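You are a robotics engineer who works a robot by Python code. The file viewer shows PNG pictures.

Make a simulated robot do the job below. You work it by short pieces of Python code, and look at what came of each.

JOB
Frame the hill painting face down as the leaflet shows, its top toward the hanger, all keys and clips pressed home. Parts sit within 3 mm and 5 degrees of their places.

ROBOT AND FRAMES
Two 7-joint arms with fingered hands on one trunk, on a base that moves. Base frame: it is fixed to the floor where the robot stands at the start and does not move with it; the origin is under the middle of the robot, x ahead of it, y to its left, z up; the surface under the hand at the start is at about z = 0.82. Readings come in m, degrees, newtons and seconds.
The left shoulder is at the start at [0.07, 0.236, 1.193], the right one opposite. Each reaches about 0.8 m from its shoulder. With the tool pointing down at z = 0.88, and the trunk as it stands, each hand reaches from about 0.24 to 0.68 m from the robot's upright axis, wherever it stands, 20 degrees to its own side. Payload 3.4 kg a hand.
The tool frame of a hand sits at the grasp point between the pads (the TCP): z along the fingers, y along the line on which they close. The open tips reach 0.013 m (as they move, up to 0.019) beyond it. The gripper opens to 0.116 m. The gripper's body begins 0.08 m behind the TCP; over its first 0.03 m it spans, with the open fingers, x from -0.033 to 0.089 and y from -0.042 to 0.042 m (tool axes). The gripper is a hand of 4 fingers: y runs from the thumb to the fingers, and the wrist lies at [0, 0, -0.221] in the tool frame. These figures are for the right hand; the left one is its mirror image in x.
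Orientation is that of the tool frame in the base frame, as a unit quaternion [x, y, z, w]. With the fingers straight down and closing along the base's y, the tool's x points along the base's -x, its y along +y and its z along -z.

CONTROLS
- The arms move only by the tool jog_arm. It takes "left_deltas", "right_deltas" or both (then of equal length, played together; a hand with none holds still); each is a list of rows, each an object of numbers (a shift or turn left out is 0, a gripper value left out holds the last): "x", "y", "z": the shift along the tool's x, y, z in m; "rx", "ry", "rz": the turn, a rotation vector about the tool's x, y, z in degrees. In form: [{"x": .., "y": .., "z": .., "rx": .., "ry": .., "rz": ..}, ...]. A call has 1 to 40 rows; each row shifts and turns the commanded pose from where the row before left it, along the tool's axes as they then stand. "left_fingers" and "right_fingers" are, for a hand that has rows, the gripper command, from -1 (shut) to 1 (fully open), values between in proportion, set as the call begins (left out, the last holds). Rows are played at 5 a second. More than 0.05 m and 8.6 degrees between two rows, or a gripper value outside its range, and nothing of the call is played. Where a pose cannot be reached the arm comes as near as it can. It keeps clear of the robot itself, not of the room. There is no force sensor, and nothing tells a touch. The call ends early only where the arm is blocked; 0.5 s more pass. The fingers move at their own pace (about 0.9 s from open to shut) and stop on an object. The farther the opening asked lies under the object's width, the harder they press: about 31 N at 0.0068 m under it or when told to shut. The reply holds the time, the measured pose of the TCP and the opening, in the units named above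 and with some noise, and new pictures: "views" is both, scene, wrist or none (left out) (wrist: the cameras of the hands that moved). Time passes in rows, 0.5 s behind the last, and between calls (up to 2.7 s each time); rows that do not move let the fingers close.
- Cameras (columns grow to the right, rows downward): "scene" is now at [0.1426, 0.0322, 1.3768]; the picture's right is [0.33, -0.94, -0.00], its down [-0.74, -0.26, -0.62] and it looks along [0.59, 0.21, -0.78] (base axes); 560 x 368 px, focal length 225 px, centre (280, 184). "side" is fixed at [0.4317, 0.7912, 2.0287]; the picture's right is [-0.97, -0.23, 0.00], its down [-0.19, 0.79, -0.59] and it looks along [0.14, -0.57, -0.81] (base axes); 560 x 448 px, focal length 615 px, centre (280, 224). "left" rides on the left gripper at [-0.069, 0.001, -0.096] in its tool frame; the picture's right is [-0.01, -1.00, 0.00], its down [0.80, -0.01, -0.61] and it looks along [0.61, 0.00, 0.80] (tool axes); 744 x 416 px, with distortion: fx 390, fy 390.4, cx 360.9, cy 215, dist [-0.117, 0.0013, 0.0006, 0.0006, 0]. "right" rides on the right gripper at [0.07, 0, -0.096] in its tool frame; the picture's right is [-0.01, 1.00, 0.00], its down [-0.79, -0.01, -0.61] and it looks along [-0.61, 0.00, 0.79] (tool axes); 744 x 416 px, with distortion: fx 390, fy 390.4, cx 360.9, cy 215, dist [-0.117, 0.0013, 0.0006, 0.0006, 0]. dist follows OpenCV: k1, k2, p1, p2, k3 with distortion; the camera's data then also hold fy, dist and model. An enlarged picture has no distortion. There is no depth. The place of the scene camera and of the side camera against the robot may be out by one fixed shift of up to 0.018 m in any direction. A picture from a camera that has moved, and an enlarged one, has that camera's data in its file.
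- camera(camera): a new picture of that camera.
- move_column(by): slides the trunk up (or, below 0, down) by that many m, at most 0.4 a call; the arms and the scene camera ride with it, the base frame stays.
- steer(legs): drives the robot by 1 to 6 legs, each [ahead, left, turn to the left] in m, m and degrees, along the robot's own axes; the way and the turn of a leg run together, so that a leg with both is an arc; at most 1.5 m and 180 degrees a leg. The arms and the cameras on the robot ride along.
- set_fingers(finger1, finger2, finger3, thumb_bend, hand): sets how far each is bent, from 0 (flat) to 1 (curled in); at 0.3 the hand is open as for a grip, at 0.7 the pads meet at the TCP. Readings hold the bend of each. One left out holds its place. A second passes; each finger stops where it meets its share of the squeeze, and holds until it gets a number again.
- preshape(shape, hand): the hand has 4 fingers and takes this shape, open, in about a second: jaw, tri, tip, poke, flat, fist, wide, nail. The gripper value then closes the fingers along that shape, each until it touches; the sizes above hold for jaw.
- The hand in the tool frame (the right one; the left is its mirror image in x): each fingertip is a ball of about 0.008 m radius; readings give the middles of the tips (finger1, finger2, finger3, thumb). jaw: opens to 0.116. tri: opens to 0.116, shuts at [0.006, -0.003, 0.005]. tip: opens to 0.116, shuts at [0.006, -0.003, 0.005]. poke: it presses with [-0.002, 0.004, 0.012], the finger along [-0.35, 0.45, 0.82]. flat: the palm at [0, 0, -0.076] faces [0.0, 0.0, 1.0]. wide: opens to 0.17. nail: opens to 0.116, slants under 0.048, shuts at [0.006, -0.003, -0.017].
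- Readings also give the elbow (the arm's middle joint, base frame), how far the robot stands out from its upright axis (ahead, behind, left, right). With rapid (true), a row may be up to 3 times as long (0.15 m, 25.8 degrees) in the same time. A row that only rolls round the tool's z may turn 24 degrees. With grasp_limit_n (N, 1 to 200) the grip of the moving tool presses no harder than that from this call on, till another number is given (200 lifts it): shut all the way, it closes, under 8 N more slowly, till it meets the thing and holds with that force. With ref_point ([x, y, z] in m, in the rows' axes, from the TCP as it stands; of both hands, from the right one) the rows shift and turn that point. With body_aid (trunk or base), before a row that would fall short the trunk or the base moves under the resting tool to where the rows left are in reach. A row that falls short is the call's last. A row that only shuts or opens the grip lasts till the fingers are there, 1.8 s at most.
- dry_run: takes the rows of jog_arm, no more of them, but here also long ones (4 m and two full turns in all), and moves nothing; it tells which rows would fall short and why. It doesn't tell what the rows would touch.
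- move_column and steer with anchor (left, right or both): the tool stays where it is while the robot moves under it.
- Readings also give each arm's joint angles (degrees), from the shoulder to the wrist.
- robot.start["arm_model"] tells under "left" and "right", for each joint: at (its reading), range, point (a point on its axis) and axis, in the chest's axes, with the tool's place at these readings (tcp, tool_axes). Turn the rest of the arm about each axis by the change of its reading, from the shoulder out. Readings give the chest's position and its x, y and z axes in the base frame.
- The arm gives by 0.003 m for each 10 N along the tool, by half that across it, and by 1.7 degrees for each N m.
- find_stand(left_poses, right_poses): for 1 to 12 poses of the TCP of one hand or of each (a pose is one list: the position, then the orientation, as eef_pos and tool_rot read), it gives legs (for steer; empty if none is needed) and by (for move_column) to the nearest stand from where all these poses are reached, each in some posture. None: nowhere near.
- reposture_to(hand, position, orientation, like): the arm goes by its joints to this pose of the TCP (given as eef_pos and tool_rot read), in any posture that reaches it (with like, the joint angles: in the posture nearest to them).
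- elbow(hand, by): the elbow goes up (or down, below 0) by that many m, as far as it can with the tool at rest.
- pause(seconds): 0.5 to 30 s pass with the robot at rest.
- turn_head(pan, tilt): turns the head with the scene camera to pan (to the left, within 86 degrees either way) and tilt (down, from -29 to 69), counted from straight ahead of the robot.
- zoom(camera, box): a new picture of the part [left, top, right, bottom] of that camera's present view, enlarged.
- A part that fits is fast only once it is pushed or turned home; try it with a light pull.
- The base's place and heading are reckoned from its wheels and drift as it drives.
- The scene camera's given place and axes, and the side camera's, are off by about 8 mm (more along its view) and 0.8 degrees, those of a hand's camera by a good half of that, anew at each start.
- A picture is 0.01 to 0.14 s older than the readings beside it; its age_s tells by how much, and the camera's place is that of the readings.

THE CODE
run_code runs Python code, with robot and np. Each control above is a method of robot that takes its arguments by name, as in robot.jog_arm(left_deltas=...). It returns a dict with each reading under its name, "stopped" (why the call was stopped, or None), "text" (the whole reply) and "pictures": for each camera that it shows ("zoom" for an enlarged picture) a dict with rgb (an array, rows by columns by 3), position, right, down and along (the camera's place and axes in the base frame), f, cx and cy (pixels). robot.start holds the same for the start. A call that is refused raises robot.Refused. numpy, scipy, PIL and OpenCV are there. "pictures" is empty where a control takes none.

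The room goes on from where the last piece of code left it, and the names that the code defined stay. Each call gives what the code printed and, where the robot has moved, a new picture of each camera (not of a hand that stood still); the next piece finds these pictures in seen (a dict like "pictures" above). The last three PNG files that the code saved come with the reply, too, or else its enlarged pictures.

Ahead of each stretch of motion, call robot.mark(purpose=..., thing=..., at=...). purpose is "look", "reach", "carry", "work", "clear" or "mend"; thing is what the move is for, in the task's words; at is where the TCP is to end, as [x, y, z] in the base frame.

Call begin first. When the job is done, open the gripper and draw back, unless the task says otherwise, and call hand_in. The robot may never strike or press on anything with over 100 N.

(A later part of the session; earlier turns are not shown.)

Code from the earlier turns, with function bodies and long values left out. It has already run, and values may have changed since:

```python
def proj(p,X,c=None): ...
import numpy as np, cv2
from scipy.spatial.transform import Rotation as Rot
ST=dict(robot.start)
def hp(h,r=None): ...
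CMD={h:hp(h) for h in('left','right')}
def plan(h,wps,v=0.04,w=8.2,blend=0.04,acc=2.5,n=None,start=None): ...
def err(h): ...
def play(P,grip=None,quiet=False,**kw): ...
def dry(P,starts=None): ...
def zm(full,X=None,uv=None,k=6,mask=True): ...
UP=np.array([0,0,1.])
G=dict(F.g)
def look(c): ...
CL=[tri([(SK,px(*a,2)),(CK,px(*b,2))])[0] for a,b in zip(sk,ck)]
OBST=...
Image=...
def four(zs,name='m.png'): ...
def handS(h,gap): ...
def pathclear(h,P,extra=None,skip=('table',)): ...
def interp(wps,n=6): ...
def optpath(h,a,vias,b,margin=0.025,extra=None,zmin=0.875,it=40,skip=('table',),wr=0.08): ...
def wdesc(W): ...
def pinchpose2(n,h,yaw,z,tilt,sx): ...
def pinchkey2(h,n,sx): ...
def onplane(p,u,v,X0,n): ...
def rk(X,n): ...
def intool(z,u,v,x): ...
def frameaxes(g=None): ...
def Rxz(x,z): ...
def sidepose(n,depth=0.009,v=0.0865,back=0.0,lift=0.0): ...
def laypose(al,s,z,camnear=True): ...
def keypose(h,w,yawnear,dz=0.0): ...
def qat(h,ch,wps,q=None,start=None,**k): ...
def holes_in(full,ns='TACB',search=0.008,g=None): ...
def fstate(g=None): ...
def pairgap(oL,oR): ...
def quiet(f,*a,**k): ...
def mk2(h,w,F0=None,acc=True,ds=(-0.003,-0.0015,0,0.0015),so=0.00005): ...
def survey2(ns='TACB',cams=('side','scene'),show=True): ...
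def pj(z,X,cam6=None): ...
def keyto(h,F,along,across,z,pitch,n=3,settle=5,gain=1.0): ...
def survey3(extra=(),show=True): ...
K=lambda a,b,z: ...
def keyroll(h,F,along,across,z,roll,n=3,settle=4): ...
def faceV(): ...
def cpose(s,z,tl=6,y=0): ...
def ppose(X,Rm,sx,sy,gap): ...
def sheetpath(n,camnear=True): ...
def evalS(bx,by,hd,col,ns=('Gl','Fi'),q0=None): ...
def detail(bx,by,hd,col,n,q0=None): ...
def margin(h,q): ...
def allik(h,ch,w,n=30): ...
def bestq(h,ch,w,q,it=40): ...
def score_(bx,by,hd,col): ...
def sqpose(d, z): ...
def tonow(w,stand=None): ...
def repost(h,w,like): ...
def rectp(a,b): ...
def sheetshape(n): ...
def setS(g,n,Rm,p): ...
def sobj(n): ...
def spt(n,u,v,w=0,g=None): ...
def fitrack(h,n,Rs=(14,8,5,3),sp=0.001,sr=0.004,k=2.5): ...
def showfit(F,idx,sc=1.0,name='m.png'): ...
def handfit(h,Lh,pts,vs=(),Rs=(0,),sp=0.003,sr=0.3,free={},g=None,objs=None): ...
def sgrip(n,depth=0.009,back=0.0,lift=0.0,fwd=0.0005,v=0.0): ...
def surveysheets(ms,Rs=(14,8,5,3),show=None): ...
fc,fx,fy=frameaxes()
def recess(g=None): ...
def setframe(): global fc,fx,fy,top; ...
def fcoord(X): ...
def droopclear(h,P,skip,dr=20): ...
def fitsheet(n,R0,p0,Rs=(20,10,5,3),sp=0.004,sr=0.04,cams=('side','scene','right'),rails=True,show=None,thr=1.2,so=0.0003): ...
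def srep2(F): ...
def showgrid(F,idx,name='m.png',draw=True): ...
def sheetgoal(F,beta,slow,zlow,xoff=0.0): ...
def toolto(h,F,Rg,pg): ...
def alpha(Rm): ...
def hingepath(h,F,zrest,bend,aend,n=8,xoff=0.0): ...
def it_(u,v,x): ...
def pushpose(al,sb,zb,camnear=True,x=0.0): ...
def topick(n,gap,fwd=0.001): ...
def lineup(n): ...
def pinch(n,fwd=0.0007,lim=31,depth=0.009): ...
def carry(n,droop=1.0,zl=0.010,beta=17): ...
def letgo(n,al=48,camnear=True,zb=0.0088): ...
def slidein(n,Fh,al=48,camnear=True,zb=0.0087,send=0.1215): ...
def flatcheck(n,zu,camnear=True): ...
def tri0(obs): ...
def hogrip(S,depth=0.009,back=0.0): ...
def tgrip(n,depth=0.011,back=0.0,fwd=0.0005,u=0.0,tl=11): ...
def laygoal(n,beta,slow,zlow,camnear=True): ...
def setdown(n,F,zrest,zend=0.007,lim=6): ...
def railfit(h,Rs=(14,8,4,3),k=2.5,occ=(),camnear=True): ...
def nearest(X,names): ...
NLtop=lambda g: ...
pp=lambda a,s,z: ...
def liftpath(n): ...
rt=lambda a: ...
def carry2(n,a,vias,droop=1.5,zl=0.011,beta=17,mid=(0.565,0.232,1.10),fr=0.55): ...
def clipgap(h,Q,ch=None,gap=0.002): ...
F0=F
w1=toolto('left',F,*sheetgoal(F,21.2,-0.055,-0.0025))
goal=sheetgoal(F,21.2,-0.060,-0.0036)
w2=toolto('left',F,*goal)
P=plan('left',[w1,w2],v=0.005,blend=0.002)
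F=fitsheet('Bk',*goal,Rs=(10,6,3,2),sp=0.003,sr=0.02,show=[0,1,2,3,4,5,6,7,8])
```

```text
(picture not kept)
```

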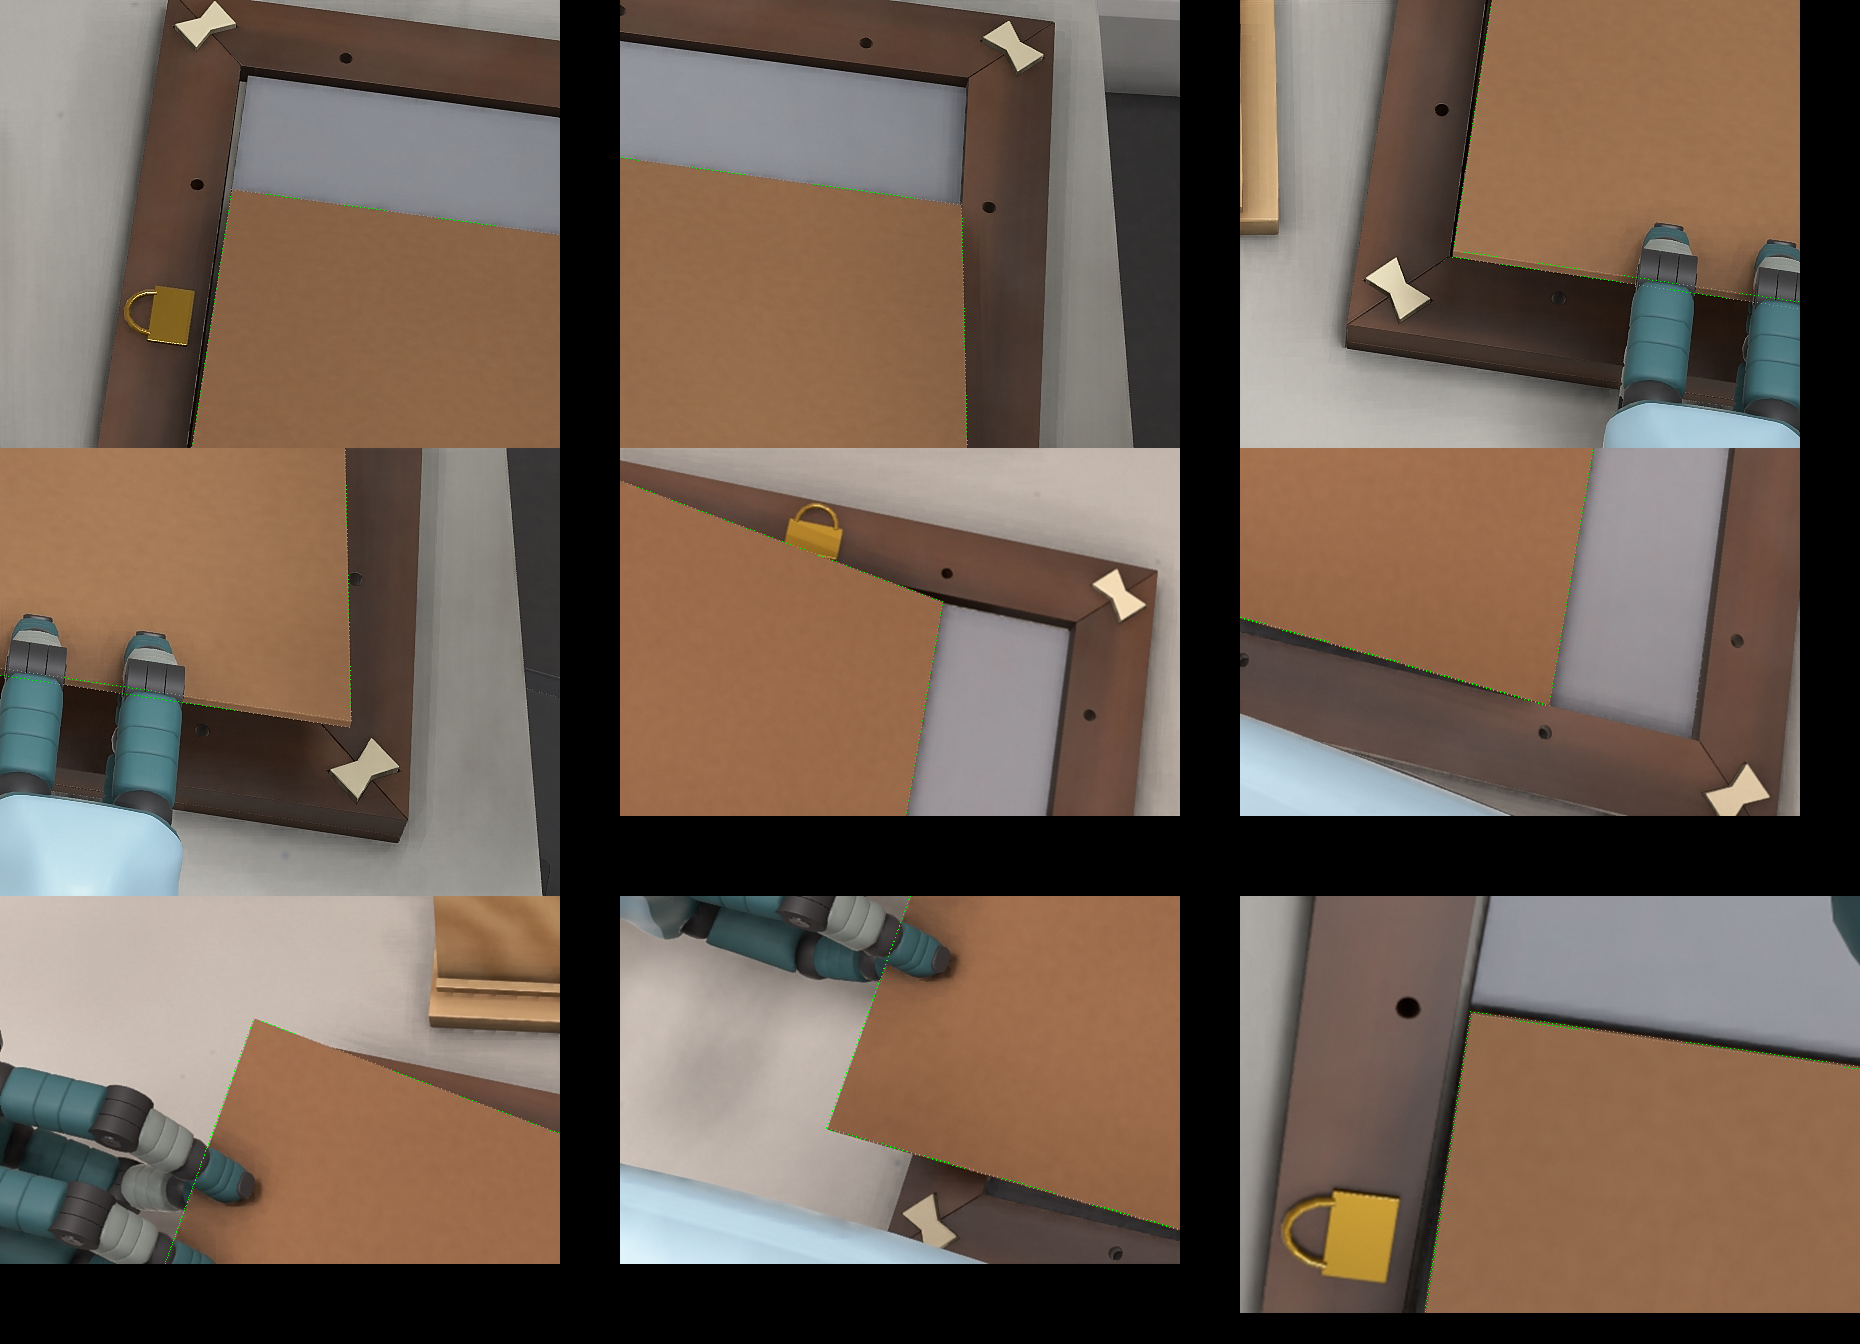

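```python
zrest=-0.0035; bend=np.degrees(np.arcsin((0.0065-zrest)/0.224)); w0,P2,goal=hingepath('left',F,zrest,bend,35,n=8)
P=[w0]+P2; print(fcoord(P2[-1][0]),dry({'left':P}))
play({'left':P},quiet=True,grasp_limit_n=6); print(err('left'),ST['left_fingertips'],ST['time_s'])
F=fitsheet('Bk',*goal,Rs=(10,6,3,2),sp=0.002,sr=0.01,show=[0,1,2,3,4,5,6,7,10])
```

```text
[ -2.5 164.2   9.9] every row is in reach
(array([ 2.4291,  1.3643, -0.7042]), array([-0.4345, -0.4424, -0.1313])) [[-0.0185, 0.0064, 0.0035], [0.019, 0.0074, 0.0032], [0.0188, -0.0098, 0.0046], [-0.0188, -0.0086, 0.0046]] 457.2
{'NL': [-87.5, 173.5, 5.5], 'FL': [85.5, 173.4, 5.4], 'NR': [-87.5, -59.4, -3.1], 'FR': [85.5, -59.4, -3.1]} slope 2.1 yaw -0.01 roll -0.03
   [('si', 45, 0.15), ('si', 45, 0.2), ('si', 41, 0.14), ('si', 38, 0.16), ('sc', 44, 0.07), ('sc', 62, 0.39), ('sc', 39, 0.17), ('sc', 61, 0.37), ('ri', 53, 0.5), ('ri', 23, 0.24), ('ri', 51, 0.51), ('ri', 28, 0.37)]
at 457 s; pictures: scene, left, side, t.png, m.png
```

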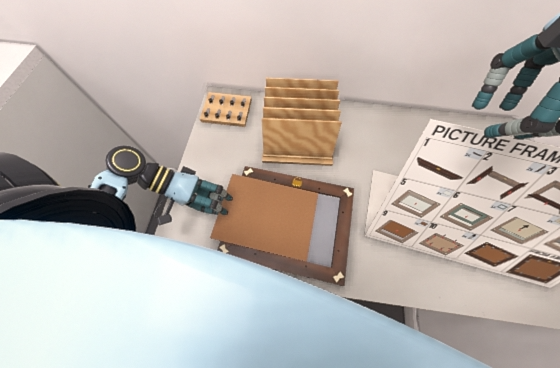

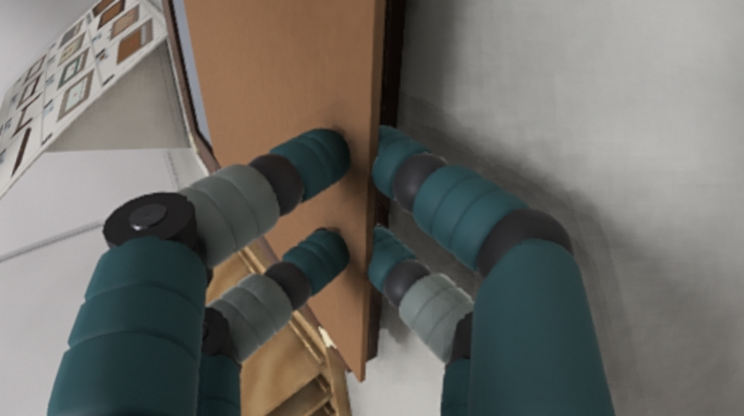

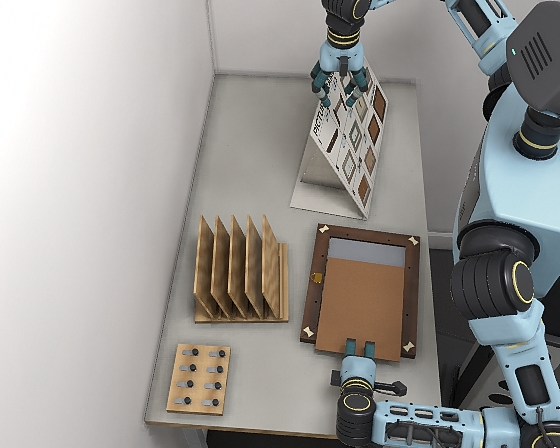

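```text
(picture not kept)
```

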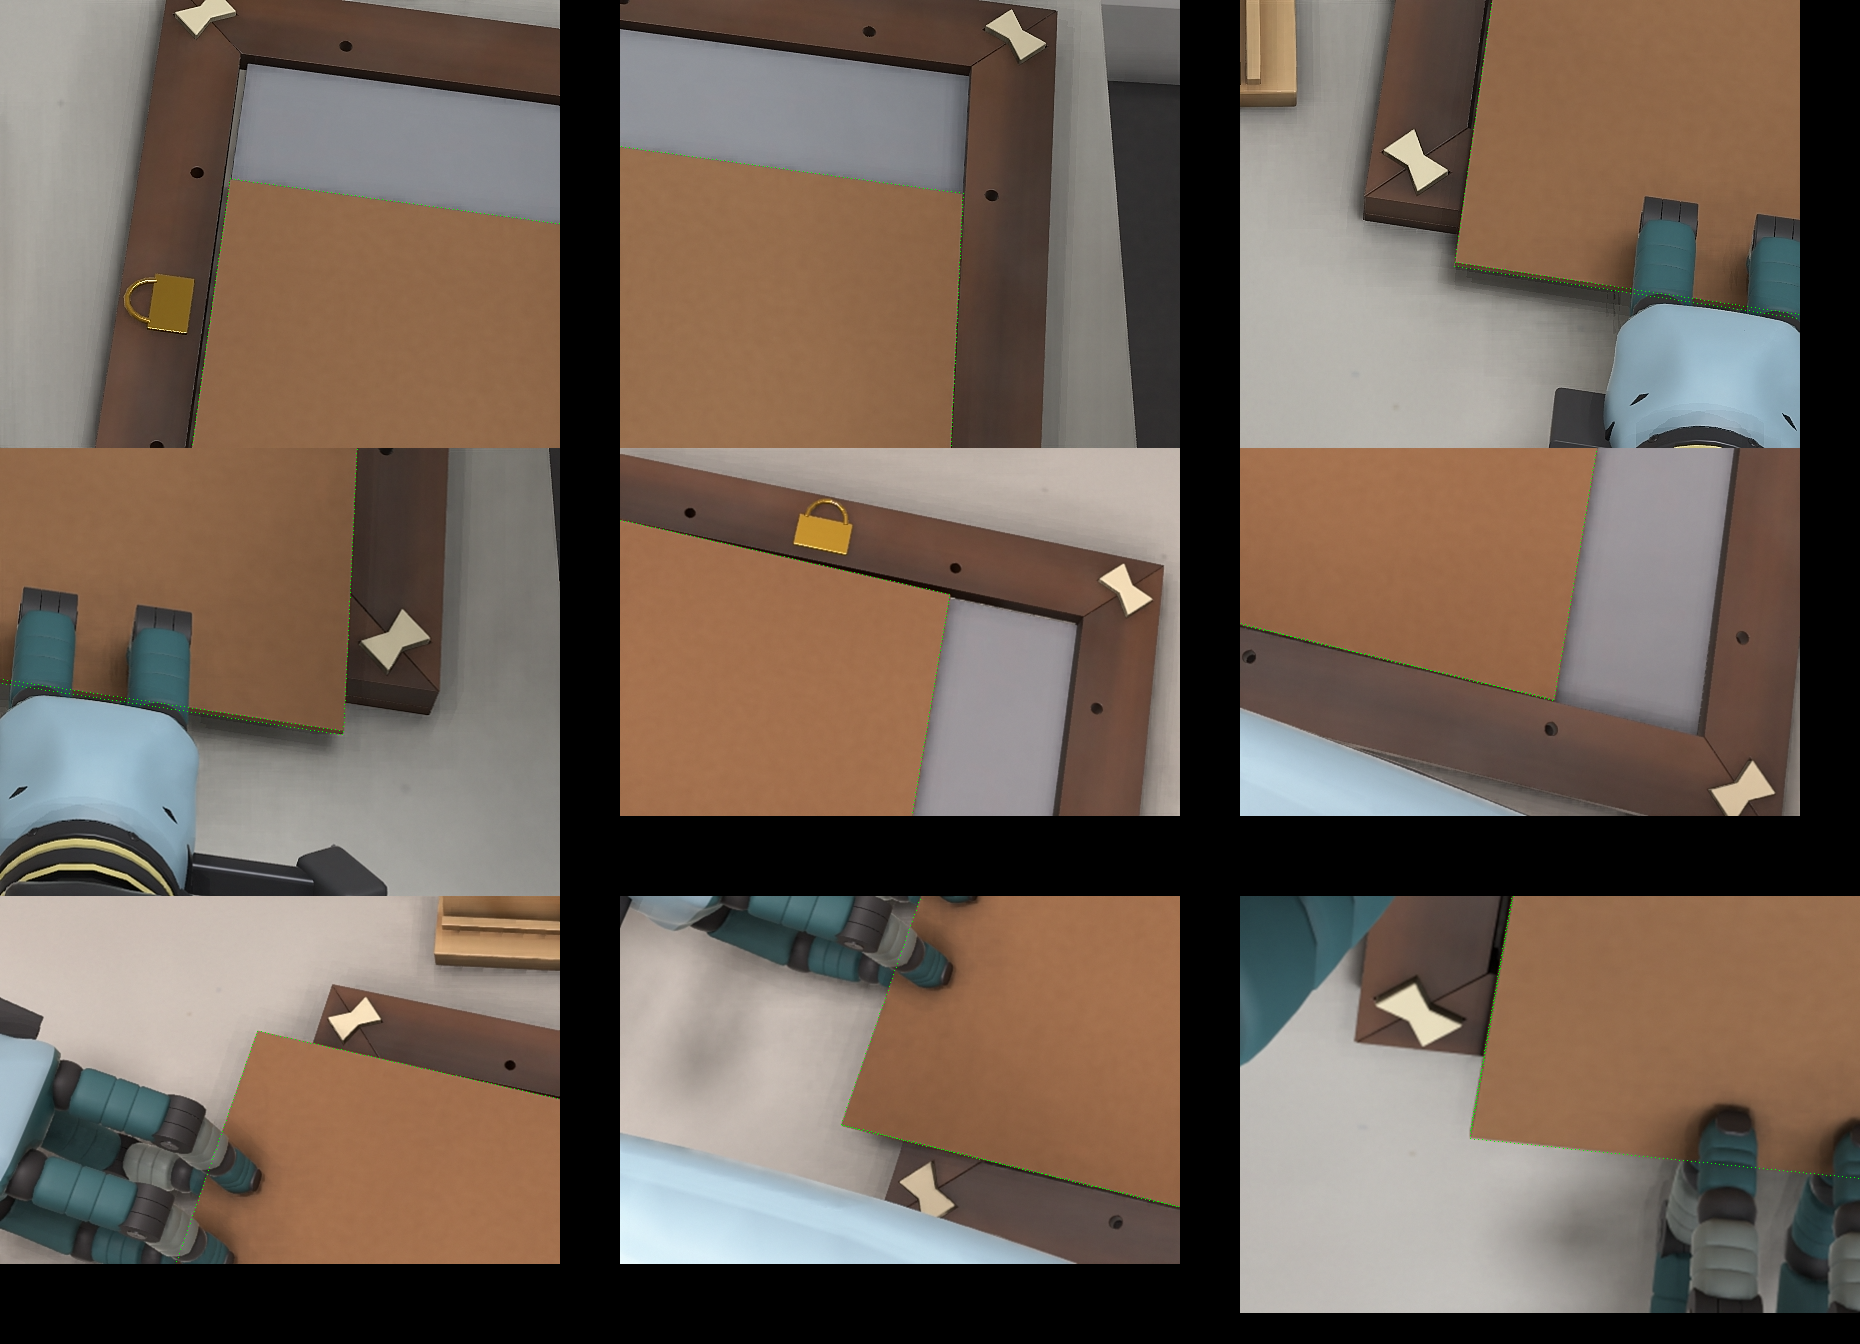

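```python
p,Rm=CMD['left']; play({'left':[(p+fx*0.001-UP*0.001,Rm)]},quiet=True)
P=letgo('Bk',al=42,zb=0.0102)
Rg,pg=sheetgoal(F,np.degrees(np.arctan(3.4/178)),-0.059,-0.0034)
F=fitsheet('Bk',Rg,pg,Rs=(8,6,3,2),sp=[0.002,0.002,0.0005],sr=[0.003,0.003,0.01],show=[0,1,2,3,6,7]); G.update({k:v for k,v in F.g.items() if k.startswith('sBk')})
Fh=railfit('left',occ=['sBk']); print(fcoord(Fh.t),fcoord(CMD['left'][0]),fcoord(hp('left')[0]))
```

```text
(array([ 0.8973,  0.3129, -0.9649]), array([ 0.062 , -0.3092, -0.2669])) [[-0.0192, 0.0144, 0.0039], [0.0192, 0.0155, 0.0047], [0.0193, -0.015, 0.0055], [-0.0191, -0.0161, 0.0039]]
{'NL': [-86.5, 174.0, 1.1], 'FL': [86.5, 173.3, 1.0], 'NR': [-87.4, -59.0, -3.3], 'FR': [85.6, -59.6, -3.4]} slope 1.1 yaw -0.22 roll -0.04
   [('si', 46, 0.24), ('si', 45, 0.17), ('si', 43, 0.15), ('si', 38, 0.35), ('sc', 44, 0.09), ('sc', 62, 0.28), ('sc', 35, 0.17), ('sc', 61, 0.29), ('ri', 53, 0.24), ('ri', 17, 0.1), ('ri', 61, 0.32), ('ri', 30, 0.24)]
true-cmd [ 0.22 -0.   -1.14] [ 0.11 -0.24 -0.33] true-read [-0.68 -0.31 -0.17] [ 0.05  0.07 -0.07] [('le', 'T', 13, 0.36), ('le', 'C', 4, 2.05), ('le', 'T', 29, 0.41), ('le', 'A', 22, 0.7), ('le', 'T', 40, 0.7), ('le', 'A', 38, 0.43), ('le', 'T', 38, 0.32), ('le', 'A', 2, 1.53), ('le', 'C', 23, 0.53), ('le', 'T', 30, 0.28), ('le', 'C', 55, 0.51)]
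[ -1.2 176.7  23.6] [ -1.5 176.7  24.7] [ -0.5 176.9  23.7]
at 460 s; pictures: scene, left, side, m.png, t.png
```

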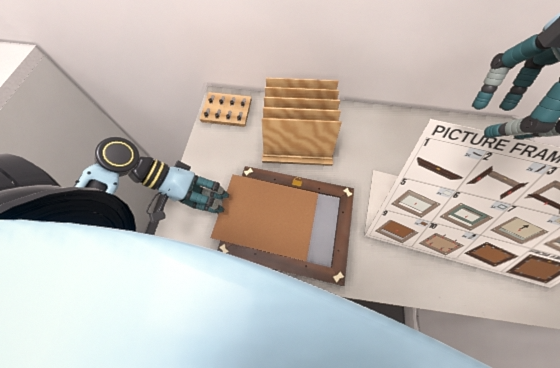

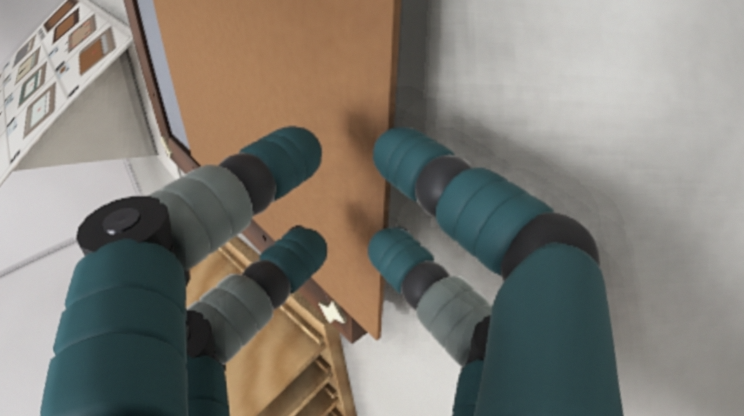

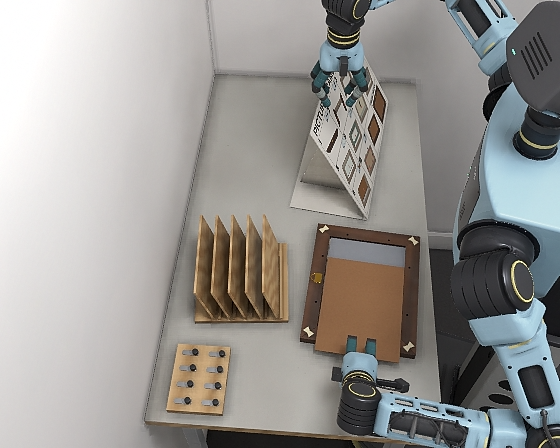

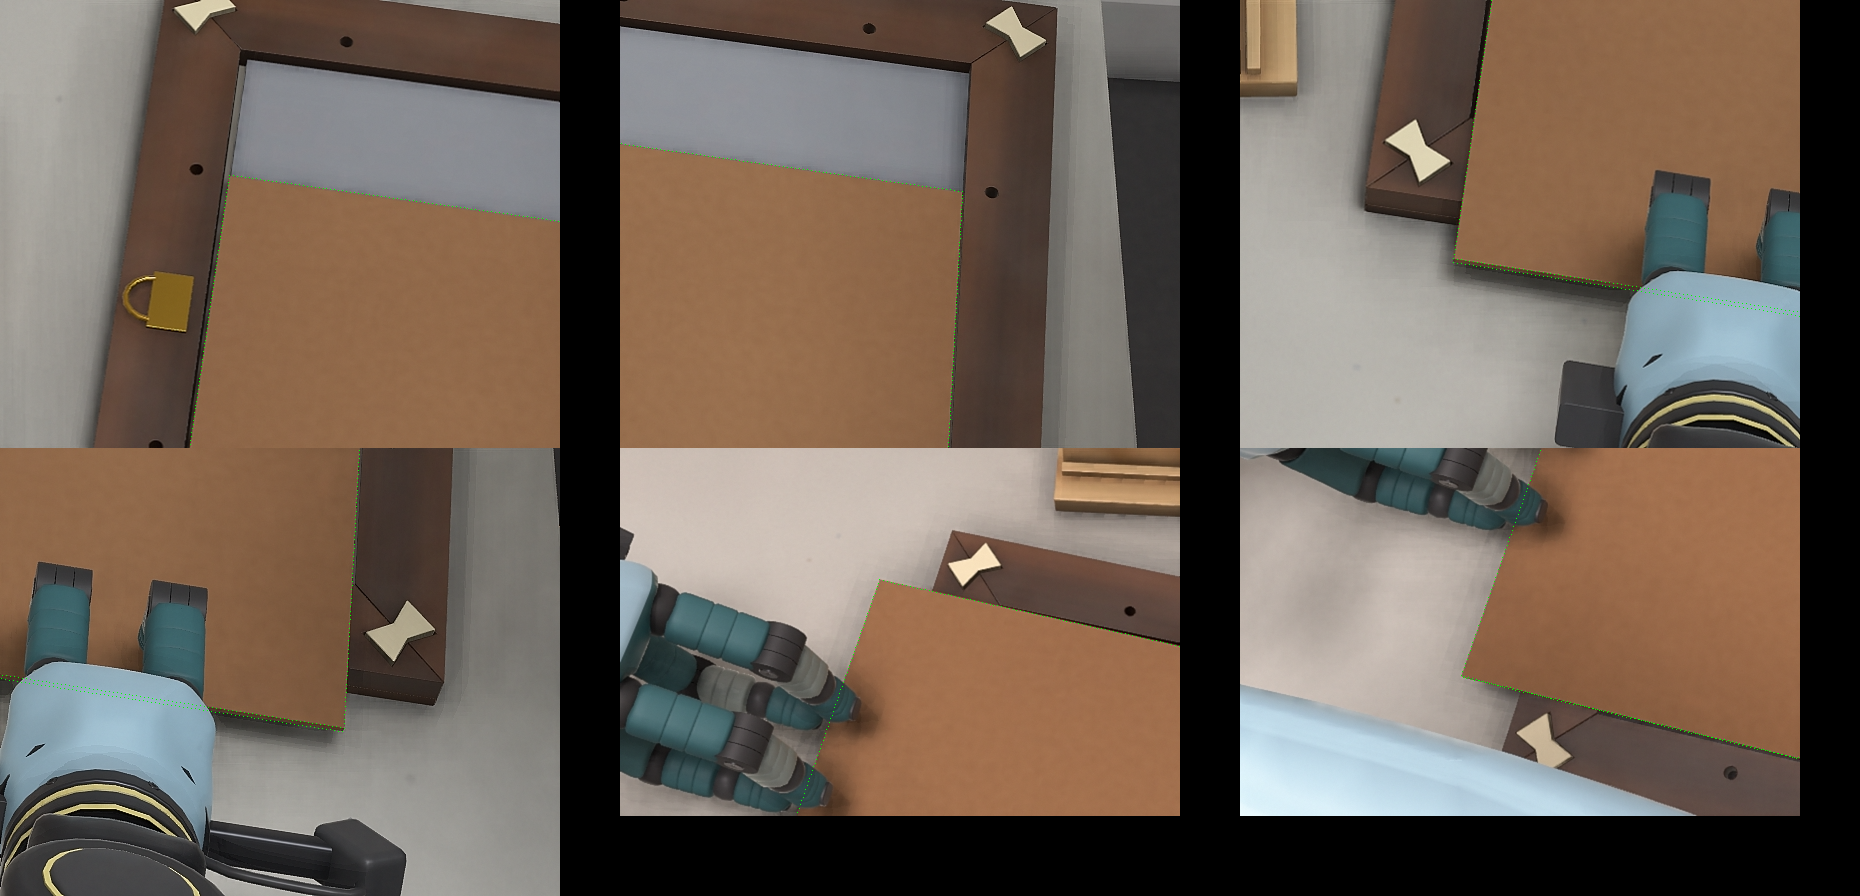

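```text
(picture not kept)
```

```python
slidein('Bk',Fh,al=42,zb=0.0094,send=0.1208)
survey2(); setframe(); F=flatcheck('Bk',-0.0033)
```

```text
(array([2.2087, 0.2458, 0.2351]), array([ 0.0662, -0.4367,  0.2911])) [[-0.0192, 0.0144, 0.0039], [0.0192, 0.0155, 0.0047], [0.0193, -0.015, 0.0055], [-0.0186, -0.0148, 0.0039]] [-42.8, 18.0, 15.5, 133.7, 70.9, -83.8, -80.9]
['siT1', 'siT2', 'siA1', 'siA2', 'siC1', 'siC2', 'siB1', 'siB2', 'scT1', 'scT2', 'scA1', 'scC1', 'scC2', 'scB1', 'scB2'] rms mm 0.06 moved [-0.   -0.   -0.02 -0.07 -0.04  0.01  0.01 -0.02  0.   -0.01 -0.01  0.03]
angles T,A,C,B 4.36 4.34 4.39 4.38
{'FL': (0.17, 0.41), 'FR': (0.12, -0.16), 'NL': (0.14, -0.02), 'NR': (0.07, 0.2)}
   A ends off (along T, inward) [[-0.2, 0.4], [-0.1, 0.4]]
   C ends off (along T, inward) [[-0.1, 0.2], [0.0, 0.2]]
   B ends off (along T, inward) [[-0.2, 0.5], [-0.2, 0.4]]
recess {'FL': [88.3, 117.9], 'FR': [88.2, -117.9], 'NL': [-88.3, 118.0], 'NR': [-88.2, -118.0]} [0.4227 0.0646 0.8402]
{'NL': [-85.0, 118.2, -2.5], 'FL': [88.0, 116.0, -2.9], 'NR': [-88.0, -114.8, -2.6], 'FR': [85.0, -117.0, -3.0]} slope 0.0 yaw -0.72 roll -0.12
   [('si', 46, 0.15), ('si', 45, 0.17), ('si', 39, 0.17), ('si', 27, 0.47), ('sc', 43, 0.87), ('sc', 62, 0.74), ('sc', 35, 0.54), ('sc', 62, 0.54), ('ri', 37, 0.47), ('ri', 3, 1.44), ('ri', 52, 0.67), ('ri', 23, 0.95)]
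at 462 s; pictures: scene, left, side, t.png, m.png
```

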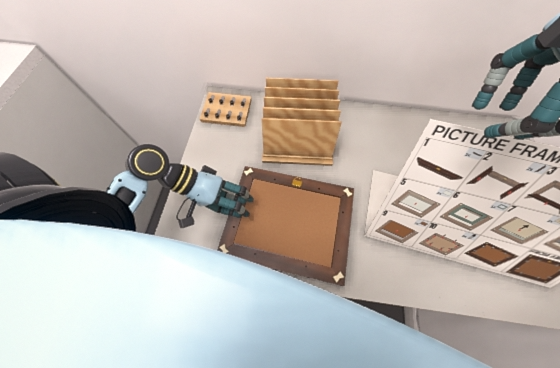

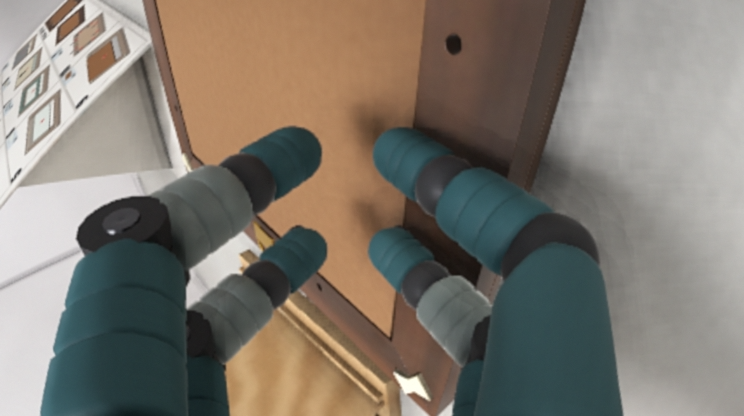

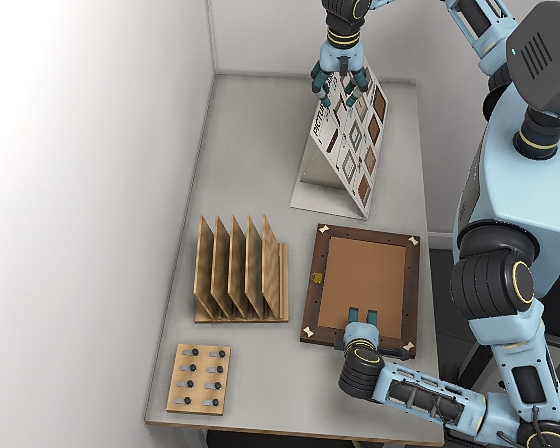

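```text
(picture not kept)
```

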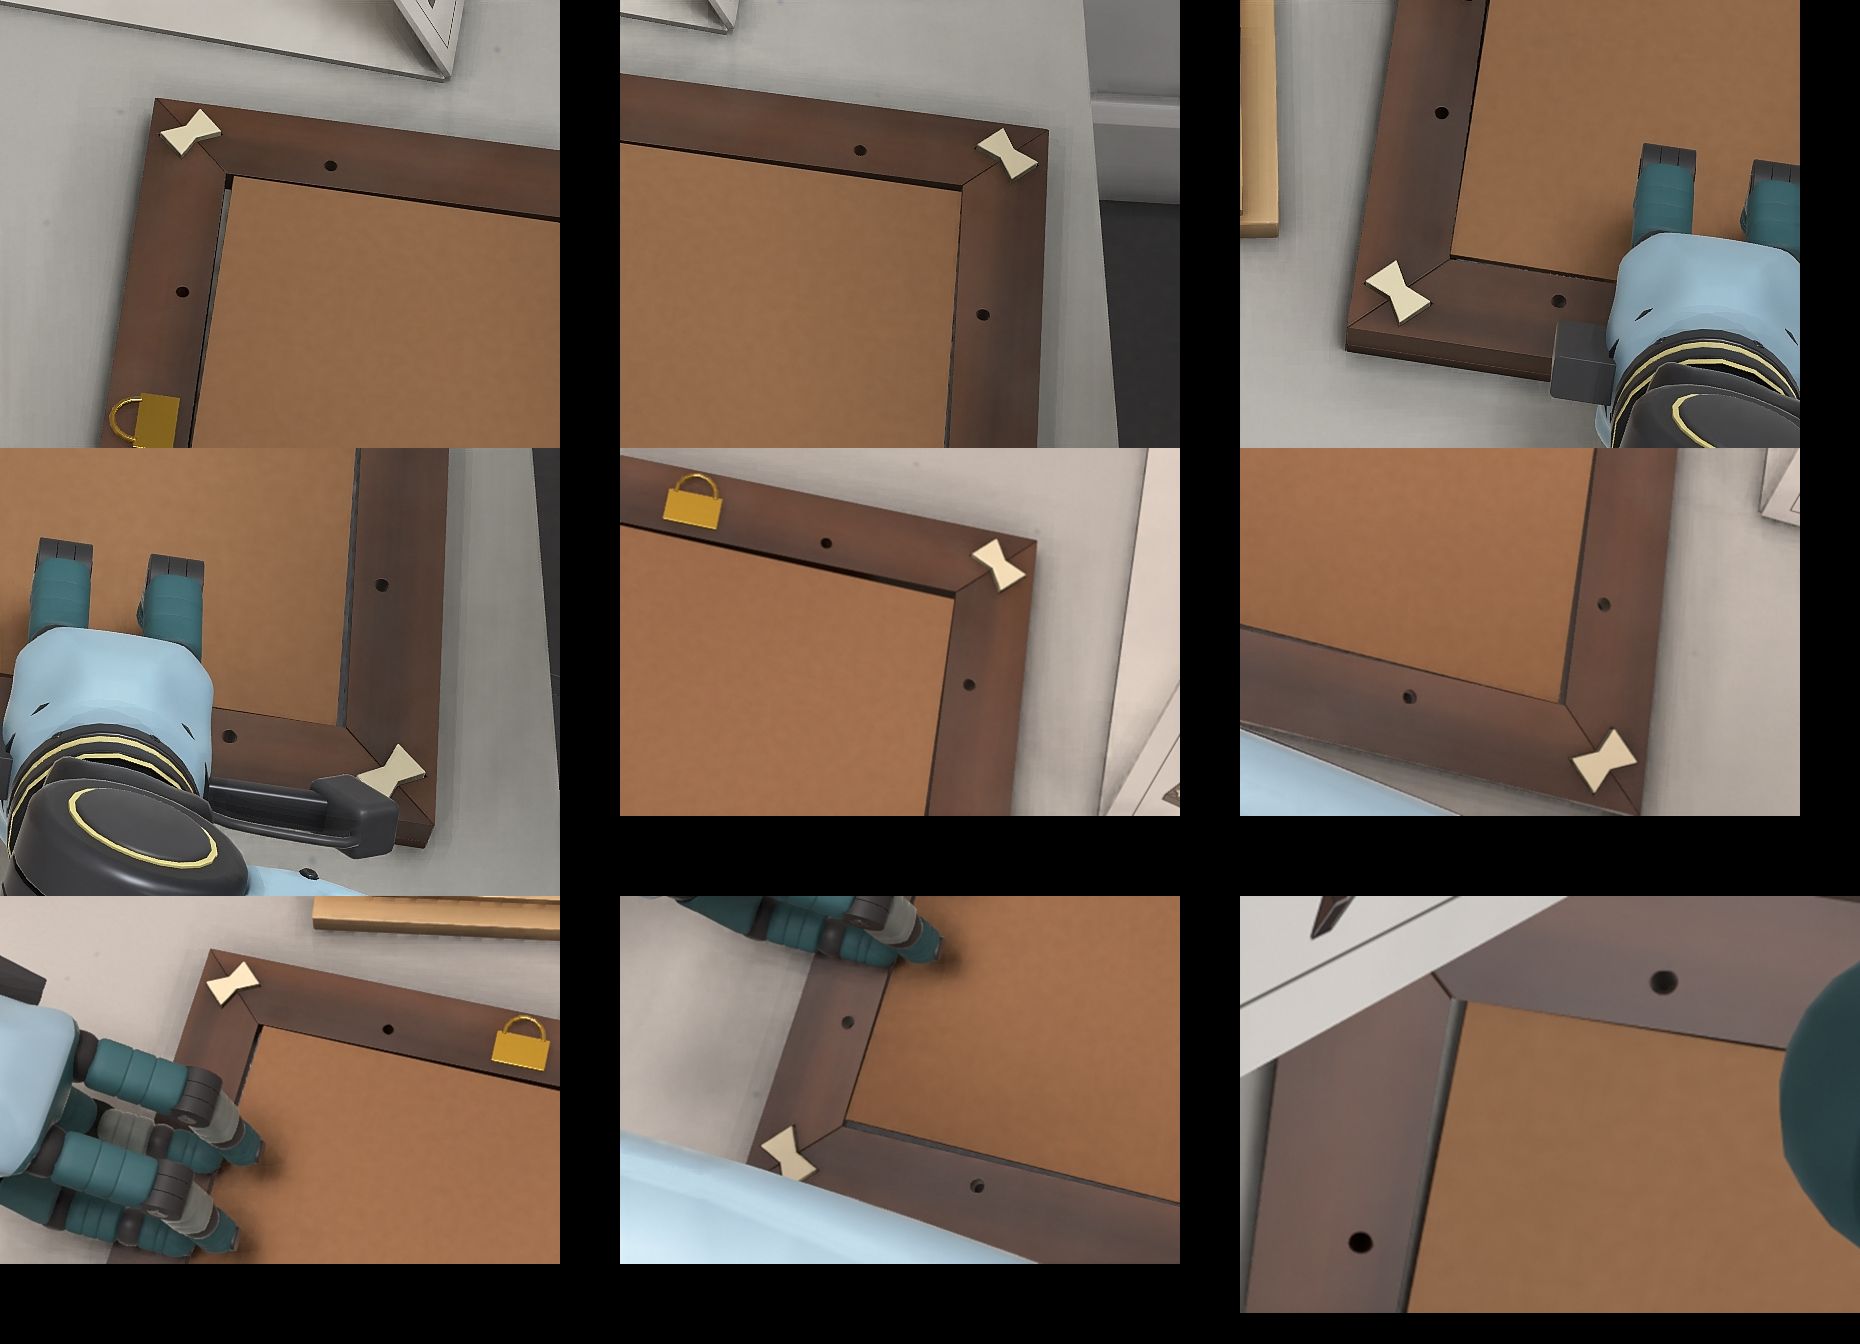

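```python
F1=fitsheet('Bk',F.R,F.p,Rs=(4,3,2),sp=0.002,sr=0.02,thr=1.0)
R2=Rot.from_rotvec(fx*np.radians(0.8)).as_matrix()@F.R
F2=fitsheet('Bk',R2,F.p+UP*0.0015,Rs=(6,4,3,2),sp=0.002,sr=0.02,thr=1.0)
Ll=look('left'); S=look('scene'); D=look('side')
NLc=fc+fx*-0.086+fy*0.118; FLc=fc+fx*0.086+fy*0.118
def big(z,X,r=60,k=6):
    u,v=proj(z,X)[0]; im=z['rgb'][int(v-r*0.7):int(v+r*0.7),int(u-r):int(u+r)]; return cv2.resize(im,None,fx=k,fy=k,interpolation=cv2.INTER_CUBIC)
four([zm(Ll,fc+fx*-0.045+fy*0.118,k=4,mask=False),zm(Ll,FLc,k=5,mask=False),big(zm(S,NLc,k=6,mask=False),NLc),big(zm(D,NLc,k=6,mask=False),NLc)])
```

```text
{'NL': [-85.0, 118.2, -2.3], 'FL': [88.0, 115.9, -3.2], 'NR': [-88.1, -114.8, -2.4], 'FR': [84.9, -117.1, -3.3]} slope 0.0 yaw -0.76 roll -0.29
   [('si', 46, 0.2), ('si', 45, 0.34), ('si', 37, 0.2), ('si', 26, 0.49), ('sc', 44, 0.43), ('sc', 61, 0.53), ('sc', 34, 0.4), ('sc', 62, 0.41), ('ri', 33, 0.65), ('ri', 4, 0.33), ('ri', 49, 0.63), ('ri', 22, 1.16)]
{'NL': [-85.0, 117.3, -1.5], 'FL': [88.0, 115.1, -1.5], 'NR': [-88.0, -115.6, -4.1], 'FR': [85.0, -117.8, -4.1]} slope 0.6 yaw -0.72 roll 0.0
   [('si', 46, 0.15), ('si', 45, 0.22), ('si', 33, 0.13), ('si', 26, 0.42), ('sc', 43, 0.3), ('sc', 60, 0.37), ('sc', 36, 0.65), ('sc', 62, 0.66), ('ri', 36, 0.33), ('ri', 6, 1.07), ('ri', 53, 0.65), ('ri', 25, 0.88)]
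at 462 s; pictures: t.png, m.png
```

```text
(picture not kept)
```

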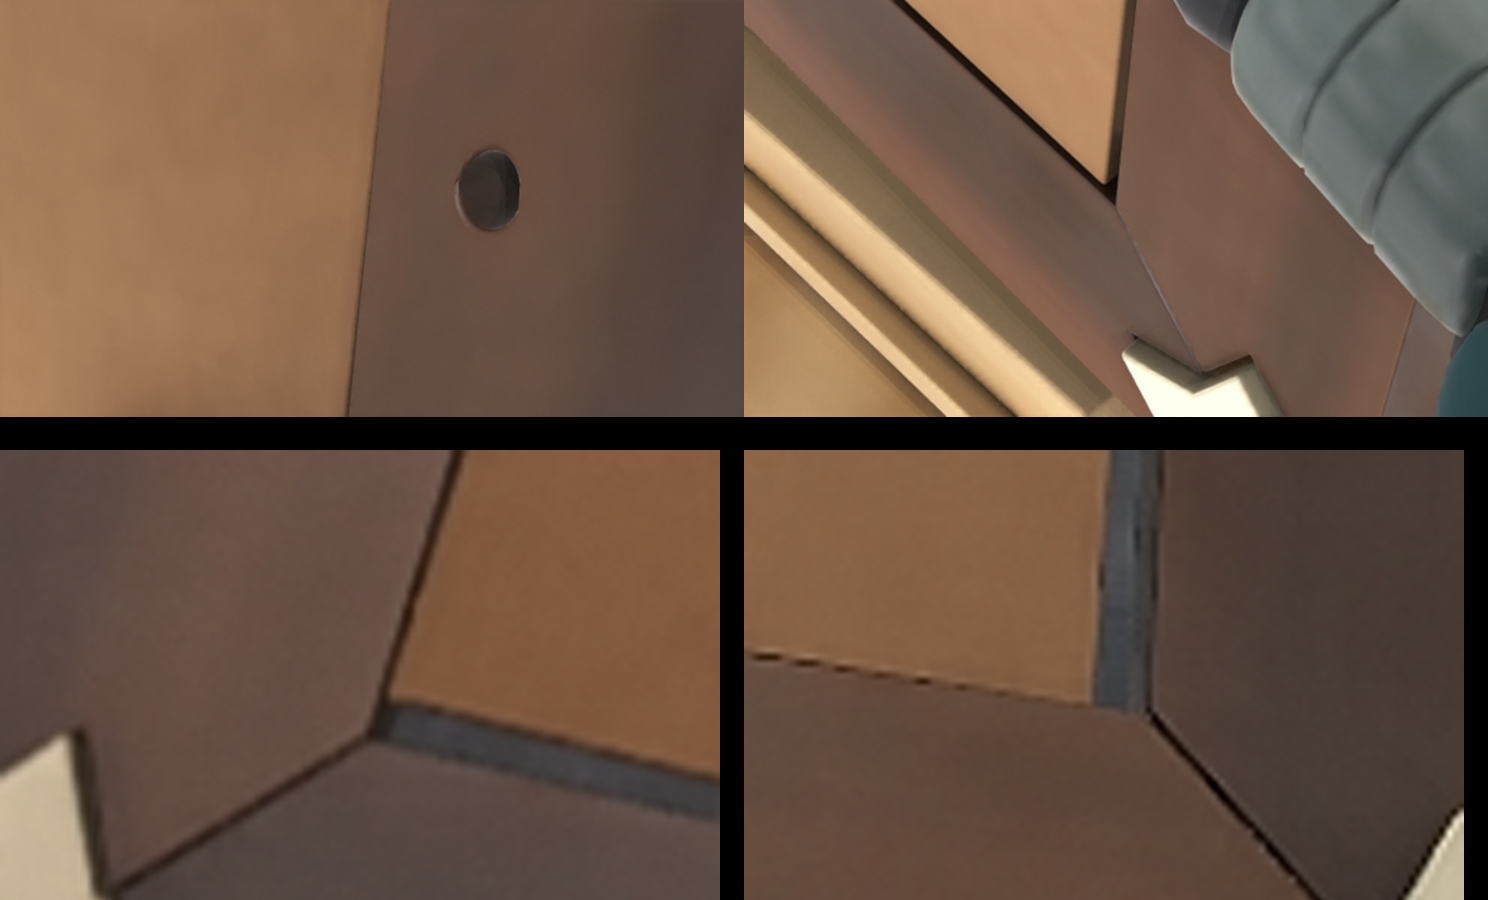

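```python
G.update({k:v for k,v in F.g.items() if k.startswith('sBk')}); INR=[]; OBST.pop('sBk',None)
S=look('scene'); D=look('side'); cm=np.mean(CL,0)
a=zm(S,cm,k=6,mask=False); b=zm(D,cm,k=6,mask=False)
z1=robot.zoom(camera='scene',box=[410,215,503,290])['pictures']['zoom']['rgb']; z2=robot.zoom(camera='scene',box=[460,232,560,310])['pictures']['zoom']['rgb']
four([a,b,z1,z2])
Image.fromarray(cv2.resize(b['rgb'],None,fx=2.5,fy=2.5,interpolation=cv2.INTER_CUBIC)).save('a.png'); Image.fromarray(cv2.resize(a['rgb'][60:300,120:440],None,fx=4,fy=4,interpolation=cv2.INTER_CUBIC)).save('b.png')
```

```text
at 462 s; pictures: m.png, a.png, b.png
```

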